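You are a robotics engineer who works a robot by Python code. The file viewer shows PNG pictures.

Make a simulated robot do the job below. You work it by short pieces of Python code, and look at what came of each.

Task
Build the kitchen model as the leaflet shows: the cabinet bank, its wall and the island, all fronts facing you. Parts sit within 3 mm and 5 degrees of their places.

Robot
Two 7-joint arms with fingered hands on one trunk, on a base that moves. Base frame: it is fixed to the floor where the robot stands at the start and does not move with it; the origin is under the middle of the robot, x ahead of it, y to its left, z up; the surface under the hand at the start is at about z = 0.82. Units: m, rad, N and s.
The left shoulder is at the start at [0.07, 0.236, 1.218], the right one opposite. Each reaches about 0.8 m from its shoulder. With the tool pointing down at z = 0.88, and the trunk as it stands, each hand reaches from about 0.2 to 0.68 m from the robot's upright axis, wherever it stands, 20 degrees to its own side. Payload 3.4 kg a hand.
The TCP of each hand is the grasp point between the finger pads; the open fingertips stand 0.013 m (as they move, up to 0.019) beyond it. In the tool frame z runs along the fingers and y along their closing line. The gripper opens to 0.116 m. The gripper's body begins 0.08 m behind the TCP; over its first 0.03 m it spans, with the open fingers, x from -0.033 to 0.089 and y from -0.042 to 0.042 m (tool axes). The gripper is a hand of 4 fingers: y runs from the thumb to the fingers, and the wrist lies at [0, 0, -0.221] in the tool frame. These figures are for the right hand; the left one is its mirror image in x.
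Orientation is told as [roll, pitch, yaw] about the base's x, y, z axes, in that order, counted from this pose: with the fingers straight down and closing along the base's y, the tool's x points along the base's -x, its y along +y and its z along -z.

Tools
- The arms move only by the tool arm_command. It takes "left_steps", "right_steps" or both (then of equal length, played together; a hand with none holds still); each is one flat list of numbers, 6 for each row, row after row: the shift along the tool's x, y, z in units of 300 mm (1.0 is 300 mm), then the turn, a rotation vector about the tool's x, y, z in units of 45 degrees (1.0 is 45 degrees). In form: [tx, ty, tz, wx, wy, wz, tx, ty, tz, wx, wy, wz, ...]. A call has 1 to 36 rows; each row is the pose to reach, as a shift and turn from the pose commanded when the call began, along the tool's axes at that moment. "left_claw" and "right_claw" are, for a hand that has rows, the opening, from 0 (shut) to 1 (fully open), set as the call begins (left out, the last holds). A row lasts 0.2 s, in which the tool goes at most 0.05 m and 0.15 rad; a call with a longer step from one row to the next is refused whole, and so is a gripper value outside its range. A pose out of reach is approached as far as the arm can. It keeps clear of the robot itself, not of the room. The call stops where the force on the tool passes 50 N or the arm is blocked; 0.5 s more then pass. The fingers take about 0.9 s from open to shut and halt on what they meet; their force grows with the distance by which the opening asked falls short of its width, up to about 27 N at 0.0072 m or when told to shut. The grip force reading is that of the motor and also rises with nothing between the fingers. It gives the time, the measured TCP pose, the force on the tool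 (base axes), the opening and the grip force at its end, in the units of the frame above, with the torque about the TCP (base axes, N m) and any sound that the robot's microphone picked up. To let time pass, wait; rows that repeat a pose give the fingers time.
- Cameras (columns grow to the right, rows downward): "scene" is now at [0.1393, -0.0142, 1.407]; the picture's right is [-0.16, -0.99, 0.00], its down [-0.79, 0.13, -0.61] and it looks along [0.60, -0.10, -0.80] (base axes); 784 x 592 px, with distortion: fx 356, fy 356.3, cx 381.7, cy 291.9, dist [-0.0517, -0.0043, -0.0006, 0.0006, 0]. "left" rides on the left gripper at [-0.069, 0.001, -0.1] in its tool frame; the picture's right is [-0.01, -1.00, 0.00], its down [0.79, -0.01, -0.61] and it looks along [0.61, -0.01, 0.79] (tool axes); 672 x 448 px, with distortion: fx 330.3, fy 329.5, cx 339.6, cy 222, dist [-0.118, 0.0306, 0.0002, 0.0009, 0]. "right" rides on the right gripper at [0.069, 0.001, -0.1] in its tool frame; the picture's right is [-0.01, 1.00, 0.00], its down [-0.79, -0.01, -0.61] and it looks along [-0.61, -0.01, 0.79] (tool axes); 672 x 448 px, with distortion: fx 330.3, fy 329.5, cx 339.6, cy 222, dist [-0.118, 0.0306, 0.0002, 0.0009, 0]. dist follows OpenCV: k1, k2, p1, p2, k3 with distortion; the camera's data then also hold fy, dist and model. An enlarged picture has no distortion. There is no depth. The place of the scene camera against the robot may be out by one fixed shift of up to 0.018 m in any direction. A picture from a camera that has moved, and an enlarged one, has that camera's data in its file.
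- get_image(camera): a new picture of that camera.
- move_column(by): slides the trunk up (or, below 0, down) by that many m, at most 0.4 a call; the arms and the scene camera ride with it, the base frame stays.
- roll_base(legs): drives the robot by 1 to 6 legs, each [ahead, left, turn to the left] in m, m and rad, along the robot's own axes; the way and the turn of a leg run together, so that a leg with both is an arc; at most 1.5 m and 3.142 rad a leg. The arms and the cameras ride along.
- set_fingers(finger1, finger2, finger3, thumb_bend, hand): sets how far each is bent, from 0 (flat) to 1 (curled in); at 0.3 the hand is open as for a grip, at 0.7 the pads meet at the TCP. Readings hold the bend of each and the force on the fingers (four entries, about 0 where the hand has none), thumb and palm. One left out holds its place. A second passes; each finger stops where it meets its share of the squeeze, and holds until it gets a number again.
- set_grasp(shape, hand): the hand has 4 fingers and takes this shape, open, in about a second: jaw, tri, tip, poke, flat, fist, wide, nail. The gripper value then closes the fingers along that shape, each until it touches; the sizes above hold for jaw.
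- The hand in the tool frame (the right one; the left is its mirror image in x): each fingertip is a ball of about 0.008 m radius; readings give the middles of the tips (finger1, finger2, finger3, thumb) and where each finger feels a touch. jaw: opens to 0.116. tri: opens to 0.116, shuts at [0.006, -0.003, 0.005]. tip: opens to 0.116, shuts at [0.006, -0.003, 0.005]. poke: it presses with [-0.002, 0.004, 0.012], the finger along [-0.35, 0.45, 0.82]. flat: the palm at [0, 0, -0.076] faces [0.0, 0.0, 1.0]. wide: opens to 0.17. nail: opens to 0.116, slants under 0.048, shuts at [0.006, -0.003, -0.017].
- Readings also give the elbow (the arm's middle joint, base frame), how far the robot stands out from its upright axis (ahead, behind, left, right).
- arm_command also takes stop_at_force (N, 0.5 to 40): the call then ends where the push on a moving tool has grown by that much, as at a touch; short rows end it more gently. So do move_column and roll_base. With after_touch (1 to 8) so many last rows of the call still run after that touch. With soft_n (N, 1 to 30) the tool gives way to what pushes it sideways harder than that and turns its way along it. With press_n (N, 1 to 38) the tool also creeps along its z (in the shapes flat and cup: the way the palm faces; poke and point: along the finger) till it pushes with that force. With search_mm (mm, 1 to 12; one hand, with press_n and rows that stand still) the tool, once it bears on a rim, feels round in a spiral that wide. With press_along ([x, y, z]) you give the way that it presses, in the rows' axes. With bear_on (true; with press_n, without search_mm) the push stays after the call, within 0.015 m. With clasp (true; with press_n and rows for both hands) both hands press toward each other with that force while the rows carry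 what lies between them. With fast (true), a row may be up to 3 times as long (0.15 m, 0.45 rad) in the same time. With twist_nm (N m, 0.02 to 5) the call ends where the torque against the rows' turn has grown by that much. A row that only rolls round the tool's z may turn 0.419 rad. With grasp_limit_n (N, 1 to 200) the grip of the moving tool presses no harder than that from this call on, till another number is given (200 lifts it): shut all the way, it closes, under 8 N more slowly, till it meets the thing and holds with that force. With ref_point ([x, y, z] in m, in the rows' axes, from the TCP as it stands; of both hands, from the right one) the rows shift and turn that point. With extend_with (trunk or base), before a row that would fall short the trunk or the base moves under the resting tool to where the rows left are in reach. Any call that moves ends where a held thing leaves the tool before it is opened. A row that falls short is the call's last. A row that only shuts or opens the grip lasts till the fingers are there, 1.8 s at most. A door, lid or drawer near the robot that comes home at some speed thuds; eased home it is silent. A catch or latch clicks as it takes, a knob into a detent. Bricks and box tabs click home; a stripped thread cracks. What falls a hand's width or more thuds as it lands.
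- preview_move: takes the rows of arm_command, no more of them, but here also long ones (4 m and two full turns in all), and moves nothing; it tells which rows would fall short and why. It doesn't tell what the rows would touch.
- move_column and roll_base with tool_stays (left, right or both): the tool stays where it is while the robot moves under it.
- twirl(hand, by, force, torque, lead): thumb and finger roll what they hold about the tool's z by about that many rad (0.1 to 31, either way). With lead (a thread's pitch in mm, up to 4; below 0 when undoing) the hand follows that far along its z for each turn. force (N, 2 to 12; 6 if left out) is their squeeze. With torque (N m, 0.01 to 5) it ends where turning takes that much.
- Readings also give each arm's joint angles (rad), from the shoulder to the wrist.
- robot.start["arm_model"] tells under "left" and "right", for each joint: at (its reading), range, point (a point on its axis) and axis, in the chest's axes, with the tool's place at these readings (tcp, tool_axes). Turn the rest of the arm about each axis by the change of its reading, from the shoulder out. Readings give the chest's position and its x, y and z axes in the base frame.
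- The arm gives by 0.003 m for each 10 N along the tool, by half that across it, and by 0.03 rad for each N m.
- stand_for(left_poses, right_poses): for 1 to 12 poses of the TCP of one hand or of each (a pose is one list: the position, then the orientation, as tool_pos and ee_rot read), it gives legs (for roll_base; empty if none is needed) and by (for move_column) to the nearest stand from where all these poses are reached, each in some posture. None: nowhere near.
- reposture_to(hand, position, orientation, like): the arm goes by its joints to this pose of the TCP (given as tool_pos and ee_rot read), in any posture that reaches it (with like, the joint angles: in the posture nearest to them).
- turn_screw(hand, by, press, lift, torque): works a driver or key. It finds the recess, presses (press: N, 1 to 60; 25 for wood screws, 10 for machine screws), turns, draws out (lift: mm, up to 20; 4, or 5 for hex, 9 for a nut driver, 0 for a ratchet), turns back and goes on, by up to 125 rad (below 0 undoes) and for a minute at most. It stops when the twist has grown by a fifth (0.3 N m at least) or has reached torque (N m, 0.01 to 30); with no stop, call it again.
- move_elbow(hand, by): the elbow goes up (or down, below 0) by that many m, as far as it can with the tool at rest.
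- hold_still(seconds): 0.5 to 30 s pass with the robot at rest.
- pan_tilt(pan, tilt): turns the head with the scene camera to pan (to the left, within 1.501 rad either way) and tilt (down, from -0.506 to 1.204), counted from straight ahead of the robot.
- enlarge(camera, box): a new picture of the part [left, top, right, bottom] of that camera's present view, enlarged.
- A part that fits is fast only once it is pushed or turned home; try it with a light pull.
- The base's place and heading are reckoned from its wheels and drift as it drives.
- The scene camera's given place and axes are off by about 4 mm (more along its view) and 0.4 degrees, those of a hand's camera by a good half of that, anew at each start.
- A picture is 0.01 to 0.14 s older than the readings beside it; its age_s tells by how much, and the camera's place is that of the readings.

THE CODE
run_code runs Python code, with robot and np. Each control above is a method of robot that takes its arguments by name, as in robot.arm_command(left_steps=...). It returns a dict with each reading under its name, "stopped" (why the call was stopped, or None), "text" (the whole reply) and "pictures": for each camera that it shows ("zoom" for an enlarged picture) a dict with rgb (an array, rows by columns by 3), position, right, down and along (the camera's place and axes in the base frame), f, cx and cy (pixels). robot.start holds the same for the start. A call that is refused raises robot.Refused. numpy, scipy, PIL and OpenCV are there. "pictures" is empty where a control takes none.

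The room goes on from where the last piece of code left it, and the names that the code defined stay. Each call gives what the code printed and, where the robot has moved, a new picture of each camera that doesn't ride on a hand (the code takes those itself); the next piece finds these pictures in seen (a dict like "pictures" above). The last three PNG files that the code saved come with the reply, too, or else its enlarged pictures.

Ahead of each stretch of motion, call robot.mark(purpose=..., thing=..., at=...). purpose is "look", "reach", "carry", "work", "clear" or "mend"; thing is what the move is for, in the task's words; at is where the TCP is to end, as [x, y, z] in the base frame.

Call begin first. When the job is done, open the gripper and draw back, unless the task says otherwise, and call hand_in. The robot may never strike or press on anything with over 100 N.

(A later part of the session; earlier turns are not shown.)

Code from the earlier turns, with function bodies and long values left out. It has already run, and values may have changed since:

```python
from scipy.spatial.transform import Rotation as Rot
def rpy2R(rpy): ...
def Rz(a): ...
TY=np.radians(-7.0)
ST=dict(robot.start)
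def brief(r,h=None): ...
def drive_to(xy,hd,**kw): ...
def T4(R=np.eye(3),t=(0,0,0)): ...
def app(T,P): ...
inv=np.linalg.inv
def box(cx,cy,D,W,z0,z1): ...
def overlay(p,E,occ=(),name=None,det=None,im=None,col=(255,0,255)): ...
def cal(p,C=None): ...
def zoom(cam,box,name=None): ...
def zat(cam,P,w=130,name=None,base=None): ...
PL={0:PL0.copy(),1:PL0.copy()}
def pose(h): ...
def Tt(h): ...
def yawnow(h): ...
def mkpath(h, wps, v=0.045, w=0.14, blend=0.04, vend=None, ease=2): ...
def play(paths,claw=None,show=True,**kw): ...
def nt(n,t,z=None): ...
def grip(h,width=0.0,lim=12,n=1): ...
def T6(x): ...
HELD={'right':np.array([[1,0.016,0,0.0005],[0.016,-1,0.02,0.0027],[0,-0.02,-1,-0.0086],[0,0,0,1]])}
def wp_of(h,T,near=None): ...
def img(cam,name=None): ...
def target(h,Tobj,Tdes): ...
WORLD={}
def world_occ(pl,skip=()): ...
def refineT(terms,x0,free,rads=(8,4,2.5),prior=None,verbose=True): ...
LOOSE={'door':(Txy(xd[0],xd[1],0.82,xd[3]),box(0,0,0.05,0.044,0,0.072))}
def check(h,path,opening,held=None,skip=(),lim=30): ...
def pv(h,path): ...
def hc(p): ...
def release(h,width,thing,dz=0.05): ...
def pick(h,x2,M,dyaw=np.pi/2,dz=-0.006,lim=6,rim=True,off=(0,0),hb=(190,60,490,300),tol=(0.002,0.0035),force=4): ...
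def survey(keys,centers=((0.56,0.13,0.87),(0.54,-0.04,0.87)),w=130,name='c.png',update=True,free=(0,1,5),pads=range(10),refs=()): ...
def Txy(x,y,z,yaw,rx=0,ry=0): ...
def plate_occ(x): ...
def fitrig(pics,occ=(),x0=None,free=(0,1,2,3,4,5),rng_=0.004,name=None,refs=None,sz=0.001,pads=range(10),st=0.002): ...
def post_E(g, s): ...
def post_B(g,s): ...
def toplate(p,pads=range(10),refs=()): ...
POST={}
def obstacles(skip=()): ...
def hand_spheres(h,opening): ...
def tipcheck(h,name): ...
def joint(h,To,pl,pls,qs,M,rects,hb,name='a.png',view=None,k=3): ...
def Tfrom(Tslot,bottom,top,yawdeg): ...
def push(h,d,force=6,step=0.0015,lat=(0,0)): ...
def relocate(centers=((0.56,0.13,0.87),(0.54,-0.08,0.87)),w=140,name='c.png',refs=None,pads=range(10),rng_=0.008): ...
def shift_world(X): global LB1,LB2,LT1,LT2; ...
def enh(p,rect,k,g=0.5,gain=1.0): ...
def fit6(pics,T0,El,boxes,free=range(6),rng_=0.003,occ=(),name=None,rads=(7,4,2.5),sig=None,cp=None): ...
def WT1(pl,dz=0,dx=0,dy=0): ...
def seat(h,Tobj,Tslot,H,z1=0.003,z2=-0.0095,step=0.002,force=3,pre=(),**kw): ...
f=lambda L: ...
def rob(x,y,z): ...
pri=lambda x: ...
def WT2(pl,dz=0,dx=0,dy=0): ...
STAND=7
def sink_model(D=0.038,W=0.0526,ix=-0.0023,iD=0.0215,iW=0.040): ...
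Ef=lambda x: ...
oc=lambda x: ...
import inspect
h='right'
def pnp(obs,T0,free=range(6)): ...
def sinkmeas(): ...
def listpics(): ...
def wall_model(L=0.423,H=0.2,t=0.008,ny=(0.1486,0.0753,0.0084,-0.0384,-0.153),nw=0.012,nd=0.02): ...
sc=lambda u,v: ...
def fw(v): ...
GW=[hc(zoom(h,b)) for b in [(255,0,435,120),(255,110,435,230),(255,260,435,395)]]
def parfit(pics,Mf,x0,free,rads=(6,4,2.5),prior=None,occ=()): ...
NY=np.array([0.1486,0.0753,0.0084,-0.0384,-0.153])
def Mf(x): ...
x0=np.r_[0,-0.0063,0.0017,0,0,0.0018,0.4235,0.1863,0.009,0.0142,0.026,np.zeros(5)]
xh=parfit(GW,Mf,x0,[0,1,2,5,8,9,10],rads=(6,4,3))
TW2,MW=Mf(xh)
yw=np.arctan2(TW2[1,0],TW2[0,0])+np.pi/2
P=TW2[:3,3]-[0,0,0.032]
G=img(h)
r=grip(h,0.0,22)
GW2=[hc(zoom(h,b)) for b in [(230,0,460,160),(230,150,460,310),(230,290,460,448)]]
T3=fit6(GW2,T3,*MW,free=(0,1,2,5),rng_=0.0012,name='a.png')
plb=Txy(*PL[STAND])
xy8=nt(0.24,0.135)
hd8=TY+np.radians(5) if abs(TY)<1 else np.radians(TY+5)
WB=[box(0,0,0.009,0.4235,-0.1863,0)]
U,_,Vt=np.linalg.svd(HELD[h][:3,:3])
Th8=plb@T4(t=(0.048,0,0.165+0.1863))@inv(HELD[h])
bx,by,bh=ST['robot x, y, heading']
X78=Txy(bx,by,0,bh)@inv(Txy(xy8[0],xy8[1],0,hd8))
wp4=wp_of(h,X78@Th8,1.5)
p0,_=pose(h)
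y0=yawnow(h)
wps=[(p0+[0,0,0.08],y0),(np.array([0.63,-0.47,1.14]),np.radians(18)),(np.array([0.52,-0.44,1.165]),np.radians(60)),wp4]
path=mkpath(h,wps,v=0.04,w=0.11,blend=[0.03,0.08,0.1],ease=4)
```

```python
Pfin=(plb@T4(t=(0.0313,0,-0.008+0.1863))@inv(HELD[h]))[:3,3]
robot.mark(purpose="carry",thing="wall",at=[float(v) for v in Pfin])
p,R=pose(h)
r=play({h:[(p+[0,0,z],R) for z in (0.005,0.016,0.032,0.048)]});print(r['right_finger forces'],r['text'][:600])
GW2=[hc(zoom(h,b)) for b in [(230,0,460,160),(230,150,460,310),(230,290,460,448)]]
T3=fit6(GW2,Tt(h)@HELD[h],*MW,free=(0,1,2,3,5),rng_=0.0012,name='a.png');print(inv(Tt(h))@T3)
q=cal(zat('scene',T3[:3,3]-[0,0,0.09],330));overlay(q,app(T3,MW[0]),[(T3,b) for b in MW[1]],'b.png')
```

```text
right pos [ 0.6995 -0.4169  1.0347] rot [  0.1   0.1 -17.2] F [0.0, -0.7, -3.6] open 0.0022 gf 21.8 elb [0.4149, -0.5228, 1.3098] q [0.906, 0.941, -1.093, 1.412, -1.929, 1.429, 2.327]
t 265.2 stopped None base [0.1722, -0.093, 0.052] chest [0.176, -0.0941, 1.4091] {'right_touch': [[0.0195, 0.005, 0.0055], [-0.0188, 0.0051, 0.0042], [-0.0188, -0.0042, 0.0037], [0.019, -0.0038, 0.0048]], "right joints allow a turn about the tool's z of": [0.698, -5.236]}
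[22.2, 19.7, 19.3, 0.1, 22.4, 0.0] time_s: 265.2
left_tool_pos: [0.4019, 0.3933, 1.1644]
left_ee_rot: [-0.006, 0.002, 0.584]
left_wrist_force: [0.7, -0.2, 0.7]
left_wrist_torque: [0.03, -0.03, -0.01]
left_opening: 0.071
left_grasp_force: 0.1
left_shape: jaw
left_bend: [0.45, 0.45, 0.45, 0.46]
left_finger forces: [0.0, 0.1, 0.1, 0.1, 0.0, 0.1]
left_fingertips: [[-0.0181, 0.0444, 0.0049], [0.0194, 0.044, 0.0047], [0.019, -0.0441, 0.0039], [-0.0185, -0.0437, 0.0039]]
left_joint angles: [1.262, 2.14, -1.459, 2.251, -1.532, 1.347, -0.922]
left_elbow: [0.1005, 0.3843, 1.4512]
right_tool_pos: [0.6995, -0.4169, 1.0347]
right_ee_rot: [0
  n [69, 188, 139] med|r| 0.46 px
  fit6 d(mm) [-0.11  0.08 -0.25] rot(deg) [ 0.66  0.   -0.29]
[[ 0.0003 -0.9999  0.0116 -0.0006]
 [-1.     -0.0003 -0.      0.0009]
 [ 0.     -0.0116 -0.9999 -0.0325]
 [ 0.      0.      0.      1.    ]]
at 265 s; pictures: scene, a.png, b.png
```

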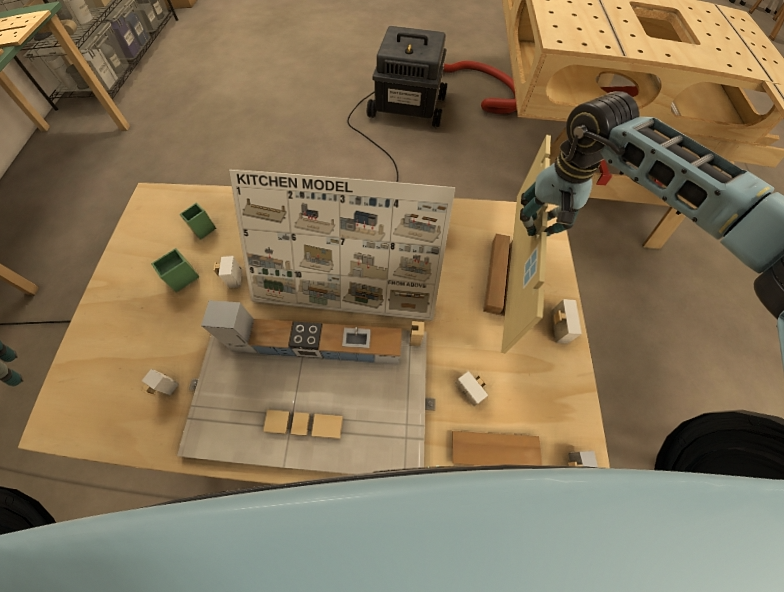

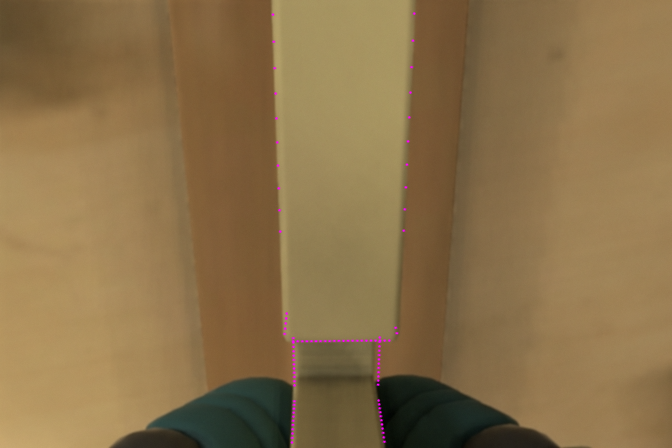

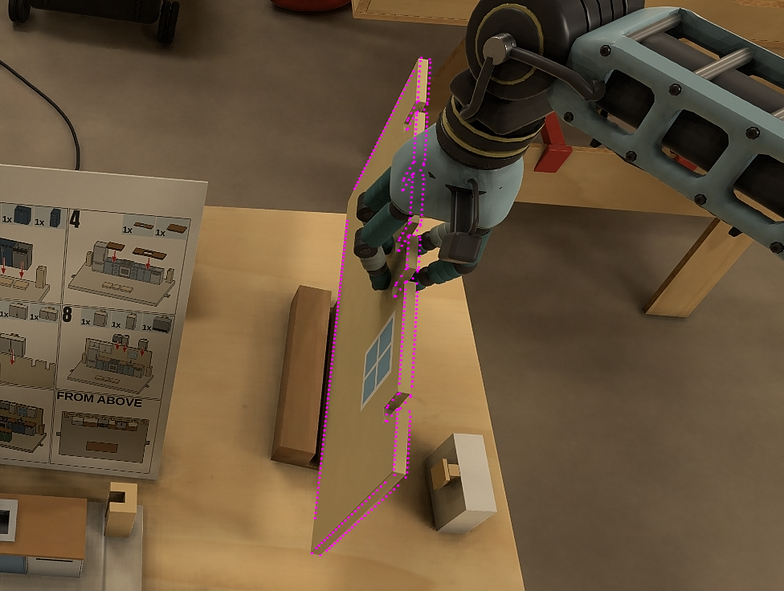

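```python
p0,_=pose(h);y0=yawnow(h)
wps=[(p0+[0,0,0.04],y0),(np.array([0.62,-0.49,1.14]),np.radians(22)),(np.array([0.505,-0.46,1.165]),np.radians(62)),wp4]
path=mkpath(h,wps,v=0.04,w=0.11,blend=[0.02,0.08,0.1],ease=4)
cl=check(h,path,0.009,(HELD[h],WB),lim=80)
if pv(h,path) and cl.get('held-leaf',(99,))[0]>45:
    r=play({h:path})
    if not r['stopped']:
        r=drive_to(xy8,hd8);brief(r,h);STAND=8;PL[8]=PL[7].copy()
```

```text
clearances {'held-blockR': (30.3, 0), 'held-table': (66.2, 0), 'held-w_big': (77.4, 4), 'held-leaf': (55.8, 13), 'held-sink1': (71.8, 20)}
  23 rows: every row is in reach
right pos [ 0.5184 -0.144   1.1626] rot [ 0.1 -0.1 87.7] F [0.5, 0.2, -2.7] open 0.0022 gf 22.3 elb [0.4927, -0.4461, 1.337] q [1.246, 0.6, -1.358, 2.18, -1.778, 1.742, 1.625]
t 271.1 stopped None base [0.1722, -0.093, 0.052] chest [0.1765, -0.0912, 1.4096] {'right_touch': [[0.0192, 0.0044, 0.0052], [-0.0188, 0.0044, 0.004], [-0.0189, -0.0038, 0.0037], [0.0189, -0.0044, 0.0048]], "right joints allow a turn about the tool's z of": [1.396, -4.538]}
right pos [0.5947 0.0165 1.1619] rot [ 0.   0.  82.5] F [0.1, -0.7, -3.4] open 0.0022 gf 22.2 elb [0.5404, -0.2814, 1.3401] q [1.246, 0.602, -1.358, 2.182, -1.778, 1.74, 1.625]
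t 273.7 stopped None base [0.257, 0.0994, -0.038] chest [0.2575, 0.099, 1.4101] {'right_touch': [[0.0188, 0.0048, 0.0047], [-0.0185, 0.0048, 0.0035], [-0.0193, -0.0039, 0.0037], [0.0199, -0.0043, 0.0046]]}
at 274 s; pictures: scene
```

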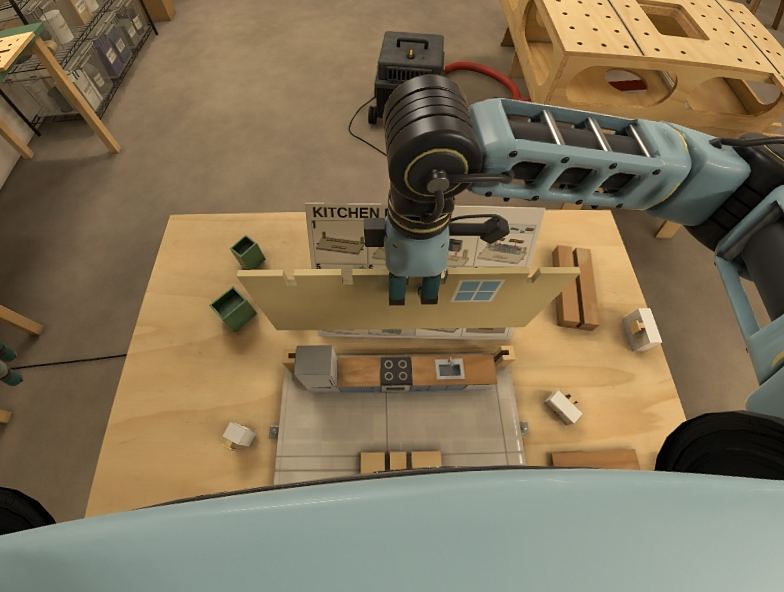

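```python
plb=Txy(*PL[STAND])
X=relocate(centers=(app(plb,np.array([0,0.13,0.06])),app(plb,np.array([0,-0.13,0.06])),app(plb,np.array([-0.159,0,0]))),w=140,name='c.png',pads=range(7,10));shift_world(X);print(PL[STAND])
plb=Txy(*PL[STAND]);Sx=img('scene')
T3=Tt(h)@HELD[h]
SW=[cal(zat('scene',app(T3,np.array(c_)),w_,None,Sx)) for c_,w_ in [((0,-0.13,-0.09),160),((0,0.13,-0.09),160)]]
x=np.r_[np.zeros(6),0.4235,0.1863,0.009,0.0135,0.026,np.zeros(5)]
def Mf(x): return T3@T6(x[:6]),wall_model(x[6],x[7],x[8],NY+x[11:16],x[9],x[10])
xs_=parfit(SW,Mf,x,[0,1,2,3,4,5,6,7,8,9,10],rads=(12,8,5,3));print((xs_*1000).round(2))
for nm,p in [('a.png',SW[0]),('b.png',SW[1])]:
    T,M=Mf(xs_);overlay(p,app(T,M[0]),[(T,b) for b in M[1]],nm)
print(inv(plb)@T,WORLD['postL'],WORLD['postR']['T'],WORLD['postR']['B'],POST)
```

```text
n [0, 0, 173, 344, 313, 0] med [None, None, 0.33, 0.39, 0.48, None]
  rig d(mm,mrad) [-1.82 -4.    0.   -3.01  0.    0.  ]
[ 0.5448  0.0259  0.8462 -0.1272]
  n [424, 434] med|r| 0.15 px
[ -2.11   1.24   0.92   7.22 -16.15   0.38 422.31 191.66   8.63  13.54  26.22   0.     0.     0.     0.     0.  ]
[[ 0.9999 -0.0016 -0.0161  0.0478]
 [ 0.0015  1.     -0.0072 -0.0013]
 [ 0.0162  0.0072  0.9998  0.3493]
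 [ 0.      0.      0.      1.    ]] {'T': array([[1., 0., 0., 0.],
       [0., 1., 0., 0.],
       [0., 0., 1., 0.],
       [0., 0., 0., 1.]]), 'E': array([[[0.0175, 0.1997, 0.0615],
        [0.0175, 0.2234, 0.0615]],

       [[0.0175, 0.2234, 0.0615],
        [0.0453, 0.2234, 0.0615]],

       [[0.0453, 0.2234, 0.0615],
        [0.0453, 0.1997, 0.0615]],

       [[0.0453, 0.1997, 0.0615],
        [0.0366, 0.1997, 0.0615]],

       [[0.0366, 0.1997, 0.0615],
        [0.0366, 0.2127, 0.0615]],

       [[0.0366, 0.2127, 0.0615],
        [0.0262, 0.2127, 0.0615]],

       [[0.0262, 0.2127, 0.0615],
        [0.0262, 0.1997, 0.0615]],

       [[0.0262, 0.1997, 0.0615],
        [0.0175, 0.1997, 0.0615]]]), 'B': [(array([ 0.0175,  0.1997, -0.008 ]), array([0.0262, 0.2234, 0.0615])), (array([ 0.0366,  0.1997, -0.008 ]), array([0.0453, 0.2234, 0.0615])), (array([ 0.0175,  0.2127, -0.008 ]), array([0.0453, 0.2234, 0.0615]))], 'use': True} [[1. 0. 0. 0.]
 [0. 1. 0. 0.]
 [0. 0. 1. 0.]
 [0. 0. 0. 1.]] [(array([ 0.0171, -0.2227, -0.008 ]), array([ 0.0259, -0.1989,  0.062 ])), (array([ 0.0362, -0.2227, -0.008 ]), array([ 0.045 , -0.1989,  0.062 ])), (array([ 0.0171, -0.2227, -0.008 ]), array([ 0.045, -0.212,  0.062]))] {1: array([0.0314, 0.1997, 0.0278, 0.0236, 0.0615, 0.0104, 0.013 ]), -1: array([0.0311, 0.1989, 0.0279, 0.0237, 0.062 , 0.0103, 0.0131])}
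at 274 s; pictures: c.png, a.png, b.png
```

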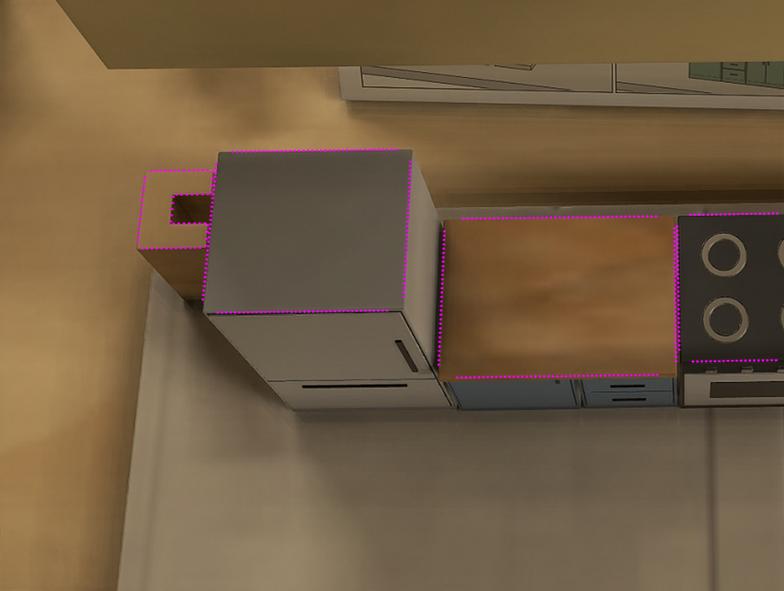

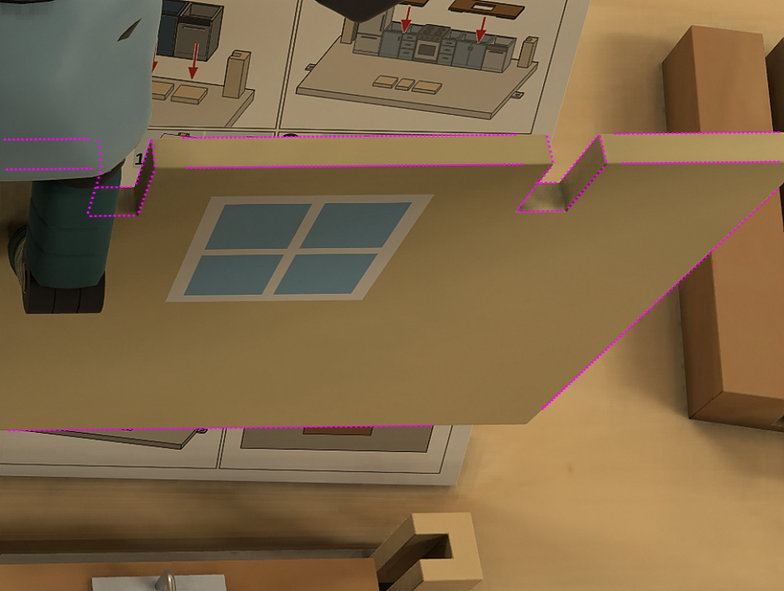

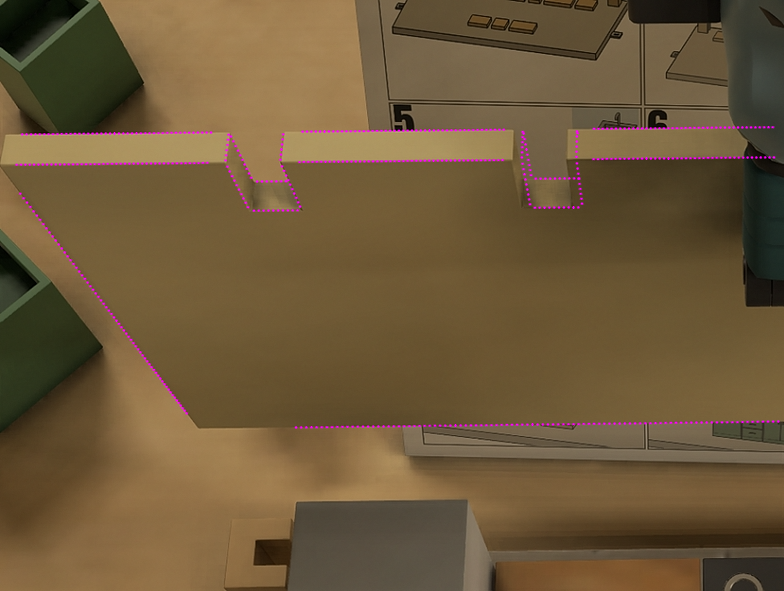

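```python
Tq=T4(rpy2R(np.radians([0.1,0.1,-17.2])),(0.6995,-0.4169,1.0347))@HELD[h]
# x: 0-5 pose now, 6-15 shape, 16-21 pose then
def Mq(x): return Tq@T6(x[16:22]),wall_model(x[6],x[7],x[8],NY+x[11:16],x[9],x[10])
def mk(Mf_):
    return (lambda x:app(Mf_(x)[0],Mf_(x)[1][0])),(lambda x:[(Mf_(x)[0],b) for b in Mf_(x)[1][1]])
terms=[(p,)+mk(Mf) for p in SW]+[(q,)+mk(Mq)]
x=np.r_[xs_,np.zeros(6)];x[12]=0.0023;x[16]=-0.002
xj=refineT(terms,x,range(22),prior=lambda xx:np.r_[(xx[3:5]-xx[19:21])/0.001,xx[2]/0.001,xx[18]/0.001,xx[11:16]/0.002,(xx[11]+xx[15])/0.0001]);print((xj*1000).round(2))
T,M=Mq(xj);overlay(q,app(T,M[0]),[(T,b) for b in M[1]],'a.png')
T,M=Mf(xj);overlay(SW[1],app(T,M[0]),[(T,b) for b in M[1]],'b.png');print(inv(plb)@T,NY+xj[11:16])
```

```text
n [424, 464, 263] med [0.19, 0.15, 0.13]
[ -3.14   1.41   2.7    7.33 -15.94   0.44 420.26 190.63   8.59  13.39  26.08  -0.77   2.04   0.39   0.16   0.73  -1.44   0.58  -0.15  12.04  -6.96
  -3.65]
[[ 0.9999 -0.0017 -0.0159  0.0468]
 [ 0.0015  1.     -0.0074 -0.0011]
 [ 0.0159  0.0073  0.9998  0.3511]
 [ 0.      0.      0.      1.    ]] [ 0.1478  0.0773  0.0088 -0.0382 -0.1523]
at 274 s; pictures: a.png, b.png
```

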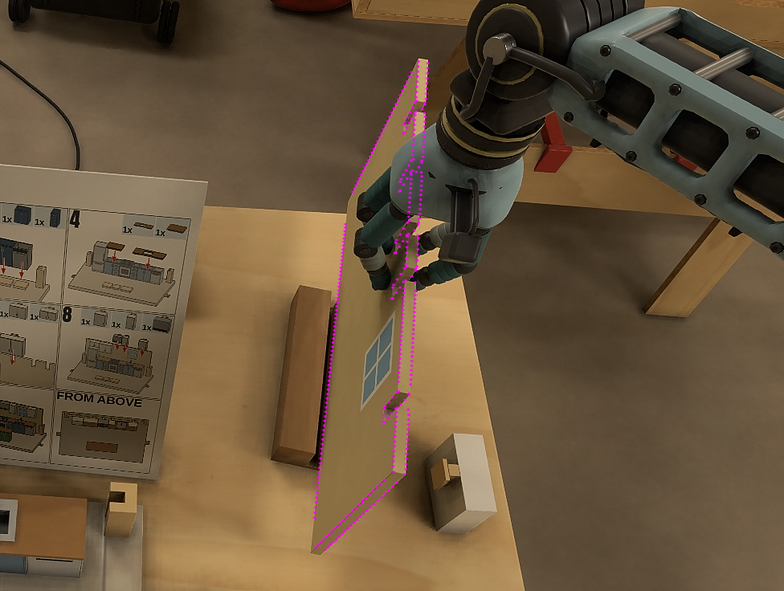

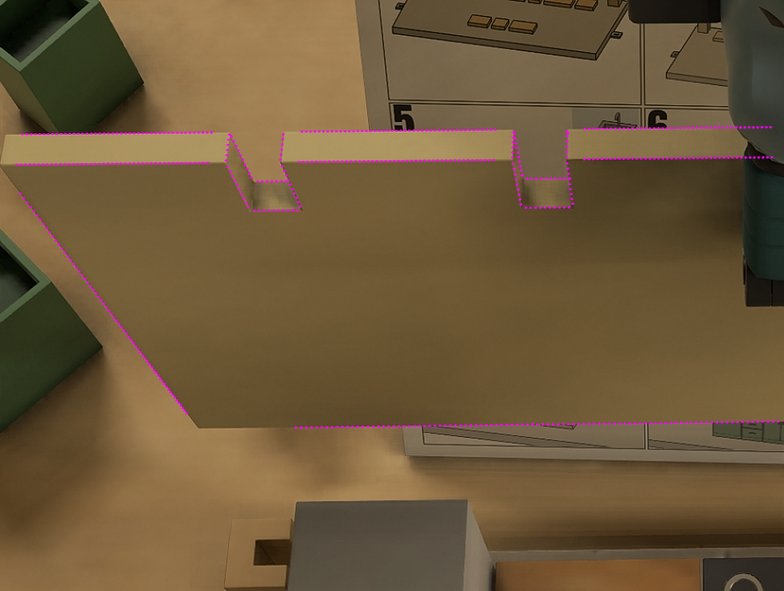

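```python
NYW=np.array([0.1486,0.0777,0.0088,-0.0384,-0.153]);WL,WH,WT_=0.4223,0.1915,0.0086
MW=wall_model(WL,WH,WT_,NYW,0.0135,0.0262);WB=[box(0,0,WT_,WL,-WH,0)]
def wallmeas(T0,show=True,free=range(6)):
    Sx=img('scene');plb=Txy(*PL[STAND])
    SW=[cal(zat('scene',app(T0,np.array(c_)),w_,None,Sx)) for c_,w_ in [((0,-0.14,-0.08),150),((0,0.14,-0.08),150)]]
    ZP=[cal(zat('scene',app(plb,np.array([0.025,s*0.19,0.07])),70,None,Sx)) for s in(-1,1)]
    T=fit6(SW+ZP,T0,*MW,free=free,rng_=0,rads=(10,6,3),occ=world_occ(PL[STAND]))
    Ps=[]
    for s,p,nm in zip((-1,1),ZP,('a.png','b.png')):
        o=WORLD['postR' if s<0 else 'postL'];oc=[(T,b) for b in MW[1]]+world_occ(PL[STAND],('postR','postL'))
        Tp=fit6([p],plb,o['E'],o['B'],free=(0,1),rng_=0,rads=(8,4,3),occ=oc)
        cb=app(inv(Tp)@T,np.array([0,s*WL/2,-WH]));print('  end',s,'x-slot %.2f  gap to slot end %.2f  z above post %.2f'%((cb[0]-POST[s][0])*1000,(POST[s][1]+POST[s][6]-s*cb[1])*1000,(cb[2]-POST[s][4])*1000))
        im=overlay(p,app(T,MW[0]),[(T,b) for b in MW[1]]+world_occ(PL[STAND]));overlay(p,app(Tp,o['E']),oc,nm,im=im,col=(0,255,0));Ps.append(cb)
    Rr=inv(plb)@T;print('  top',(Rr[:3,3]*1000).round(2),'rot mrad',(Rot.from_matrix(Rr[:3,:3]).as_rotvec()*1000).round(1))
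    return T,Ps,ZP
T4_=fit6(SW,T,*MW,rng_=0,rads=(6,4,3));print(inv(plb)@T4_)
Tn=T4_@T4(Rot.from_rotvec([0,0.004,0]).as_matrix())
def wt(x,zb,y=0.0): return wp_of(h,target(h,Tn,plb@T4(t=(x,y,zb+WH))))
wps=[wt(0.041,0.15),wt(0.040,0.10),wt(0.0335,0.072)]
path=mkpath(h,wps,v=0.022,blend=0.01,ease=2,vend=0.008)
HELD[h]=inv(Tt(h))@Tn
check(h,path,0.009,(HELD[h],WB),lim=20)
if pv(h,path):
    r=play({h:path});T5,Ps,ZP=wallmeas(Tt(h)@HELD[h])
```

```text
n [424, 465] med|r| 0.17 px
  fit6 d(mm) [ 1.01 -0.21 -1.81] rot(deg) [ 0.    0.01 -0.  ]
[[ 0.9999 -0.0017 -0.0157  0.0478]
 [ 0.0015  1.     -0.0074 -0.0013]
 [ 0.0158  0.0073  0.9998  0.3493]
 [ 0.      0.      0.      1.    ]]
  clearances {'held-fridge': (4.5, 6), 'held-sink1': (12.2, 6), 'held-stove': (5.2, 6), 'held-wt1': (6.2, 6), 'held-wt2': (6.0, 6), 'held-drB': (9.2, 6), 'held-door': (9.5, 6), 'held-drA': (9.5, 6), 'held-dbl': (9.4, 6), 'held-dw': (9.3, 6), 'held-sink': (10.6, 6), 'held-postL': (10.9, 6), 'held-postL1': (10.5, 6), 'held-postL2': (10.6, 6), 'held-postR': (10.5, 6), 'held-postR1': (10.0, 6), 'held-postR2': (10.0, 6)}
  7 rows: every row is in reach
right pos [0.581  0.0222 1.0753] rot [ 0.6  0.6 82.6] F [0.0, 0.0, -3.6] open 0.0022 gf 22.4 elb [0.5288, -0.2805, 1.3036] q [1.105, 0.599, -1.518, 2.136, -1.998, 1.604, 1.613]
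t 275.6 stopped None base [0.257, 0.0994, -0.038] chest [0.2579, 0.0996, 1.409] {'right_touch': [[0.019, 0.0044, 0.0054], [-0.0187, 0.0052, 0.0043], [-0.019, -0.0042, 0.004], [0.0187, -0.0041, 0.0053]], "right joints allow a turn about the tool's z of": [1.571, -4.712]}
  n [377, 366, 102, 65] med|r| 0.22 px
  fit6 d(mm) [ 0.5  -1.63 -0.39] rot(deg) [-0.02 -0.28 -0.11]
  n [71] med|r| 0.42 px
  fit6 d(mm) [0.41 1.04 0.  ] rot(deg) [0. 0. 0.]
  end -1 x-slot 4.14  gap to slot end 0.38  z above post 9.64
  n [70] med|r| 0.30 px
  fit6 d(mm) [0.18 0.63 0.  ] rot(deg) [0. 0. 0.]
  end 1 x-slot 3.70  gap to slot end 1.61  z above post 8.53
  top [ 34.38   1.32 262.34] rot mrad [-3.9 -5.6  0.7]
at 276 s; pictures: scene, a.png, b.png
```

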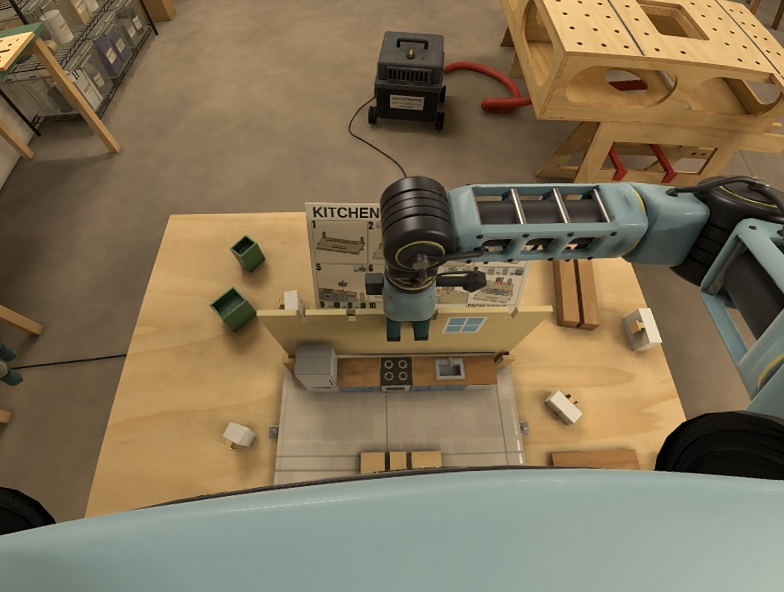

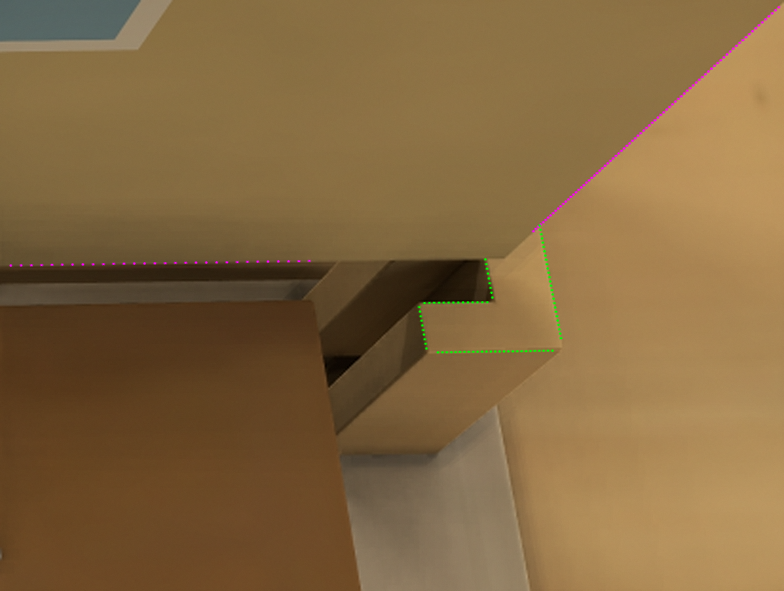

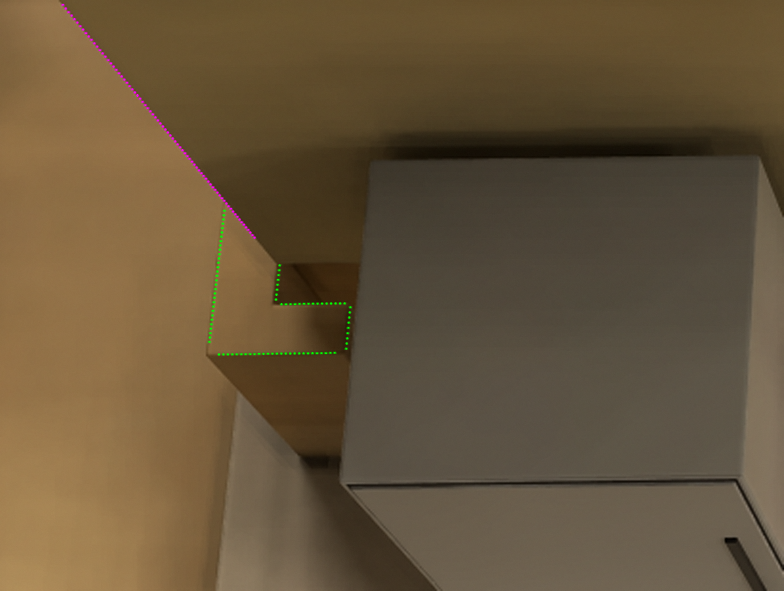

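```python
HELD[h]=inv(Tt(h))@T5
Rp=Rz(PL[STAND][3]);p,R=pose(h);d1=Rp@np.array([-0.0039,0.0006,0])
r=play({h:[(p+d1*0.6+[0,0,-0.003],R),(p+d1+[0,0,-0.0065],R)]});T5,Ps,ZP=wallmeas(Tt(h)@HELD[h])
```

```text
right pos [0.5756 0.0215 1.0701] rot [ 0.6  0.6 82.6] F [-0.4, 1.1, -4.3] open 0.0023 gf 21.6 elb [0.5263, -0.2771, 1.2994] q [1.094, 0.597, -1.531, 2.138, -2.018, 1.595, 1.62]
t 276.3 stopped None base [0.257, 0.0994, -0.038] chest [0.2579, 0.0996, 1.409] {'right_touch': [[0.0204, 0.0052, 0.0042], [-0.019, 0.0053, 0.0046], [-0.0188, -0.0043, 0.0045], [0.019, -0.0041, 0.0052]], "right joints allow a turn about the tool's z of": [1.571, -4.712]}
  n [317, 363, 35, 74] med|r| 0.21 px
  fit6 d(mm) [ 1.68  2.19 -0.16] rot(deg) [-0.41  0.54 -0.04]
  n [58] med|r| 0.41 px
  fit6 d(mm) [0.5  1.06 0.  ] rot(deg) [0. 0. 0.]
  end -1 x-slot -1.49  gap to slot end -0.18  z above post 5.80
  n [65] med|r| 0.46 px
  fit6 d(mm) [0.11 0.69 0.  ] rot(deg) [0. 0. 0.]
  end 1 x-slot -1.51  gap to slot end 2.24  z above post 1.66
  top [ 30.79   2.14 256.98] rot mrad [-11.1   3.9   0.1]
at 276 s; pictures: scene, a.png, b.png
```

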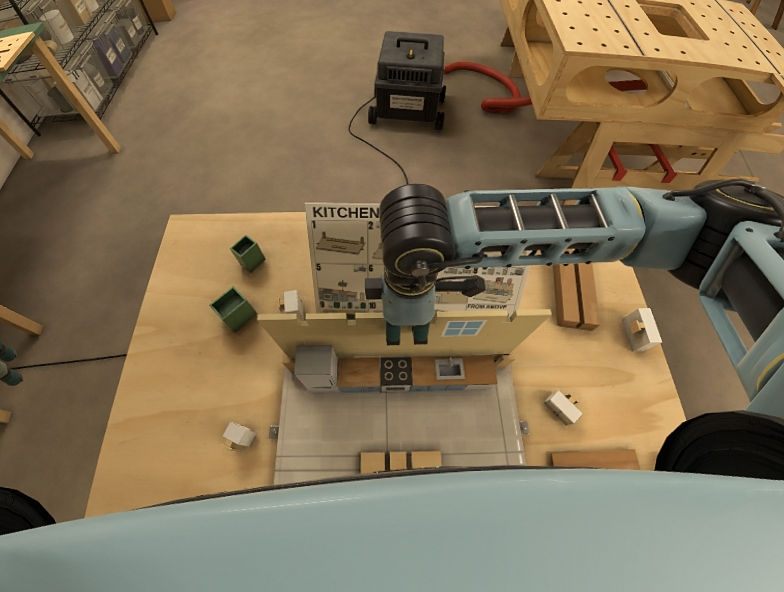

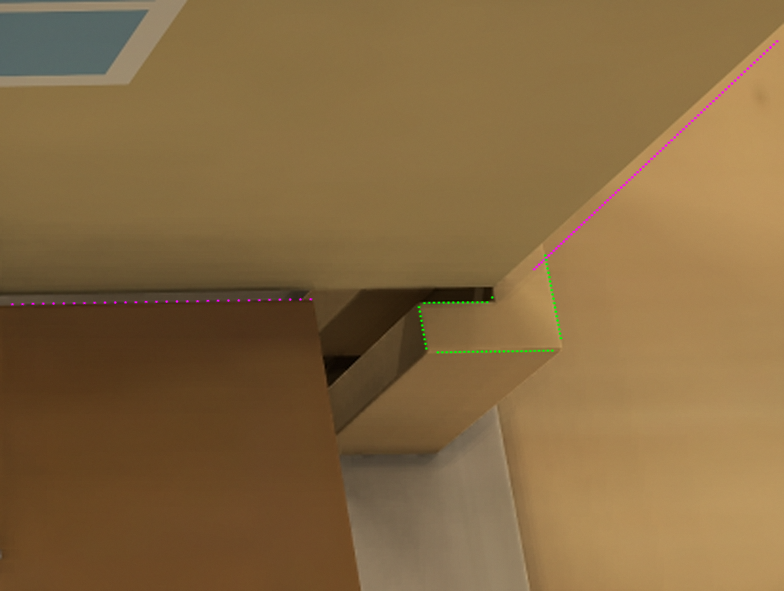

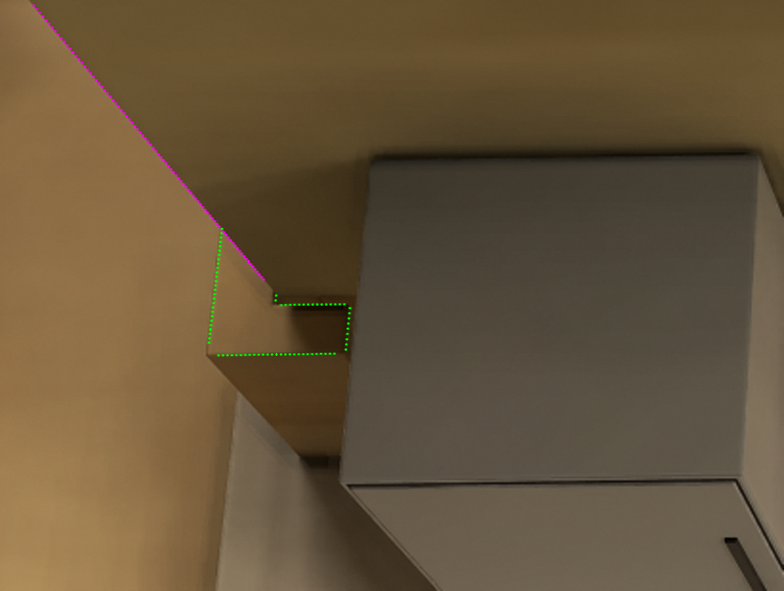

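```python
def wallmeas(T0,show=True,free=range(6),rads=(5,4,3)):
    Sx=img('scene');plb=Txy(*PL[STAND])
    SW=[cal(zat('scene',app(T0,np.array(c_)),w_,None,Sx)) for c_,w_ in [((0,-0.14,-0.08),150),((0,0.14,-0.08),150)]]
    ZP=[cal(zat('scene',app(plb,np.array([0.025,s*0.19,0.07])),70,None,Sx)) for s in(-1,1)]
    E=MW[0];top=E[(E[:,:,2].max(1)>-WH+0.001)]
    T=fit6(SW,T0,top,MW[1],free=(0,1,2,5),rng_=0.002,rads=(6,4,3),occ=world_occ(PL[STAND]))
    T=fit6(SW+ZP,T,*MW,free=free,rng_=0,rads=rads,occ=world_occ(PL[STAND]))
    Ps=[]
    for s,p,nm in zip((-1,1),ZP,('a.png','b.png')):
        o=WORLD['postR' if s<0 else 'postL'];oc=[(T,b) for b in MW[1]]+world_occ(PL[STAND],('postR','postL'))
        Tp=plb@T4(t=(0.00041,0.00104,0) if s<0 else (0.00018,0.00063,0))
        cb=app(inv(Tp)@T,np.array([0,s*WL/2,-WH]));print('  end',s,'x-slot %.2f  gap to slot end %.2f  z above post %.2f'%((cb[0]-POST[s][0])*1000,(POST[s][1]+POST[s][6]-s*cb[1])*1000,(cb[2]-POST[s][4])*1000))
        im=overlay(p,app(T,MW[0]),[(T,b) for b in MW[1]]+world_occ(PL[STAND]));overlay(p,app(Tp,o['E']),oc,nm,im=im,col=(0,255,0));Ps.append(cb)
    Rr=inv(plb)@T;print('  top',(Rr[:3,3]*1000).round(2),'rot mrad',(Rot.from_matrix(Rr[:3,:3]).as_rotvec()*1000).round(1))
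    return T,Ps,ZP
T0=T4(t=d1+[0,0,-0.0065])@T4(R,p)@HELD[h]
T5,Ps,ZP=wallmeas(T0)
```

```text
n [289, 306] med|r| 0.15 px
  fit6 d(mm) [ 0.54 -0.11  0.68] rot(deg) [0.   0.   0.14]
  n [369, 360, 103, 73] med|r| 0.16 px
  fit6 d(mm) [-0.02  0.02  0.04] rot(deg) [-0.02  0.07 -0.01]
  end -1 x-slot 0.99  gap to slot end 0.84  z above post 3.94
  end 1 x-slot -0.42  gap to slot end 1.16  z above post 2.67
  top [ 30.99   1.84 256.56] rot mrad [-4.3 -4.3  3. ]
at 276 s; pictures: a.png, b.png
```

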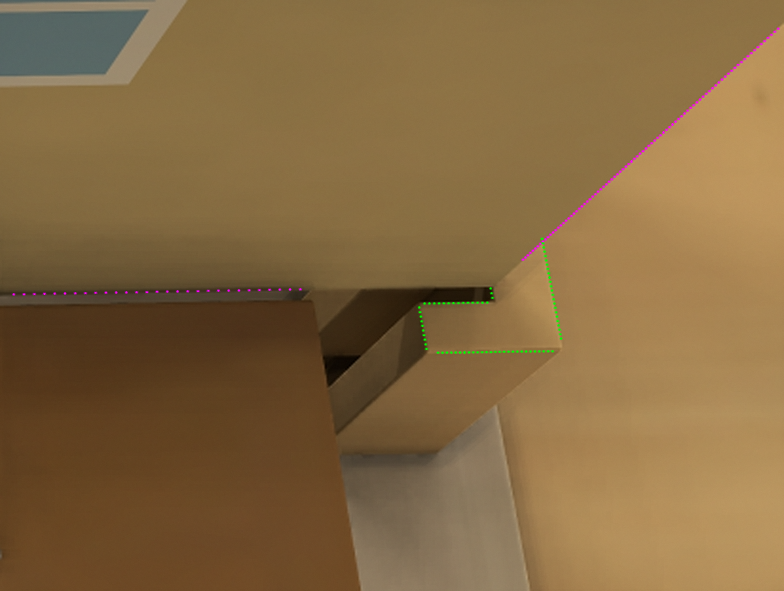

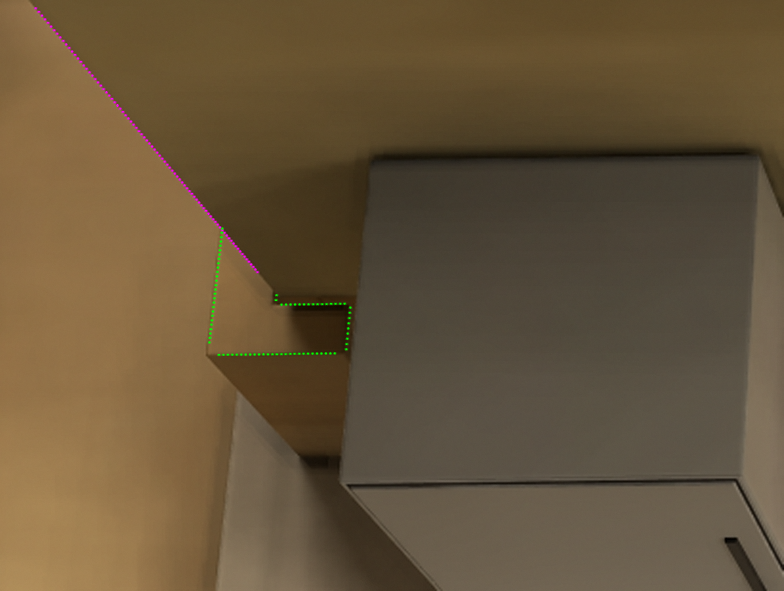

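```python
HELD[h]=inv(Tt(h))@T5
p,R=pose(h);d1=Rp@np.array([-0.0003,0,0]);R2=Rz(-0.0033)@R
path=[(p+d1+[0,0,z],R2) for z in (0,-0.002,-0.004,-0.006,-0.009,-0.012)]
r=play({h:path},stop_at_force=3);print(r['right_wrist_torque'])
T0=Tt(h)@HELD[h]
T5,Ps,ZP=wallmeas(T0,free=(0,1,2,3,5))
```

```text
right pos [0.5762 0.0214 1.0586] rot [ 0.6  0.6 82.6] F [0.1, -0.4, -3.0] open 0.0023 gf 21.9 elb [0.5253, -0.278, 1.294] q [1.075, 0.593, -1.55, 2.121, -2.046, 1.574, 1.616]
t 278.1 stopped None base [0.257, 0.0994, -0.038] chest [0.258, 0.0997, 1.409] {'right_touch': [[0.0193, 0.0045, 0.0042], [-0.0199, 0.0051, 0.0039], [-0.0191, -0.0037, 0.0034], [0.0191, -0.0041, 0.004]], "right joints allow a turn about the tool's z of": [1.745, -4.712]}
[-0.01, -0.01, 0.02]
  n [287, 300] med|r| 0.27 px
  fit6 d(mm) [-1.32  0.84 -1.63] rot(deg) [ 0.    0.   -0.11]
  n [287, 301, 81, 77] med|r| 0.30 px
  fit6 d(mm) [ 0.06 -0.13 -0.14] rot(deg) [0.07 0.   0.03]
  end -1 x-slot 0.02  gap to slot end 1.75  z above post -9.59
  end 1 x-slot -0.74  gap to slot end 0.24  z above post -10.34
  top [ 30.35   2.52 243.29] rot mrad [-3.  -4.3  1.5]
at 278 s; pictures: scene, a.png, b.png
```

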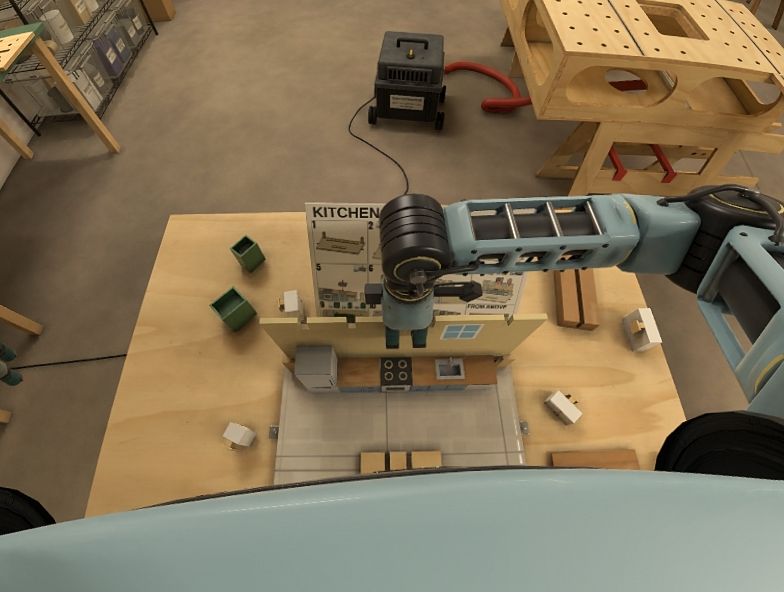

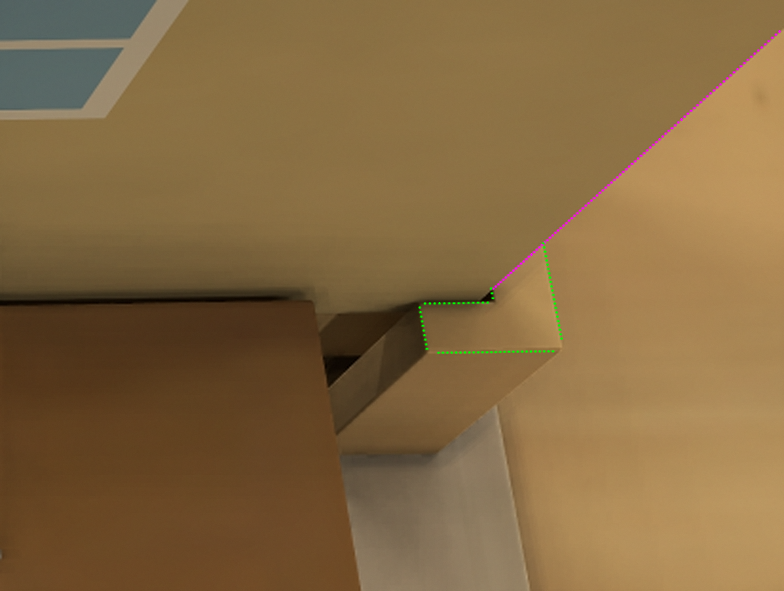

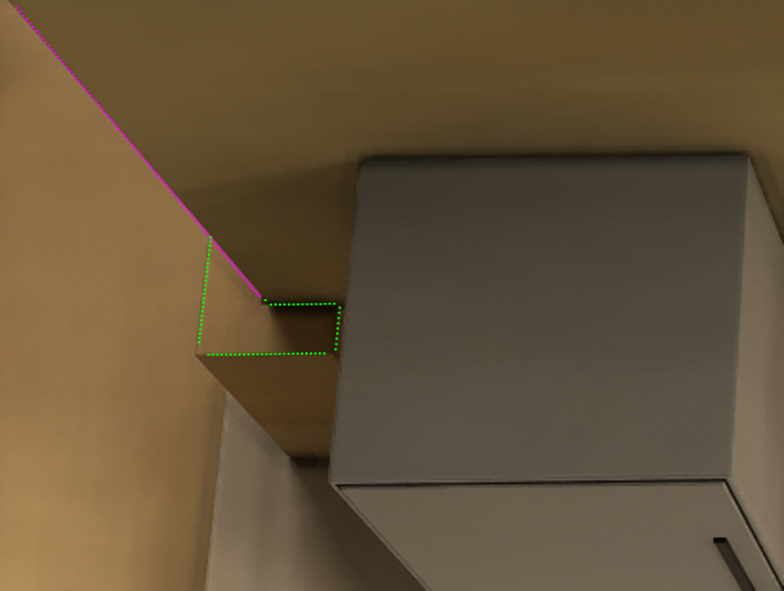

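```python
HELD[h]=inv(Tt(h))@T5
p,R=pose(h);d1=Rp@np.array([0.0009,-0.0009,0])
zs=list(np.arange(-0.005,-0.0551,-0.005))+[-0.0575,-0.0595,-0.0615,-0.0635]
path=[(p+d1*min(1,(i+1)/4)+[0,0,z],R) for i,z in enumerate(zs)]
r=play({h:path},stop_at_force=6);print(r['right_wrist_torque'],(p[2]-r['right_tool_pos'][2])*1000)
T0=Tt(h)@HELD[h]
T5,Ps,ZP=wallmeas(T0,free=(0,1,2,3,5))
```

```text
right pos [0.5763 0.0206 0.9964] rot [ 0.6  0.5 82.6] F [-0.8, -0.7, 0.1] open 0.0023 gf 22.4 elb [0.5131, -0.272, 1.2723] q [0.984, 0.571, -1.63, 1.995, -2.171, 1.454, 1.567]
t 281.4 stopped None base [0.257, 0.0994, -0.038] chest [0.2577, 0.0996, 1.4091] {'right_touch': [[0.0189, 0.0041, 0.0051], [-0.0187, 0.0051, 0.0042], [-0.0182, -0.0039, 0.0032], [0.019, -0.0048, 0.005]], "right joints allow a turn about the tool's z of": [1.92, -4.887]}
[0.04, 0.02, -0.05] 62.20000000000003
  n [240, 255] med|r| 0.20 px
  fit6 d(mm) [ 0.64 -0.3   0.86] rot(deg) [0.   0.   0.06]
  n [240, 257, 333, 306] med|r| 0.35 px
  fit6 d(mm) [-0.11 -0.14  0.02] rot(deg) [0.09 0.   0.02]
  end -1 x-slot 1.02  gap to slot end 1.16  z above post -71.66
  end 1 x-slot -0.30  gap to slot end 0.83  z above post -70.89
  top [ 31.07   1.24 181.98] rot mrad [ 0.6 -4.3  2.8]
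at 281 s; pictures: scene, a.png, b.png
```

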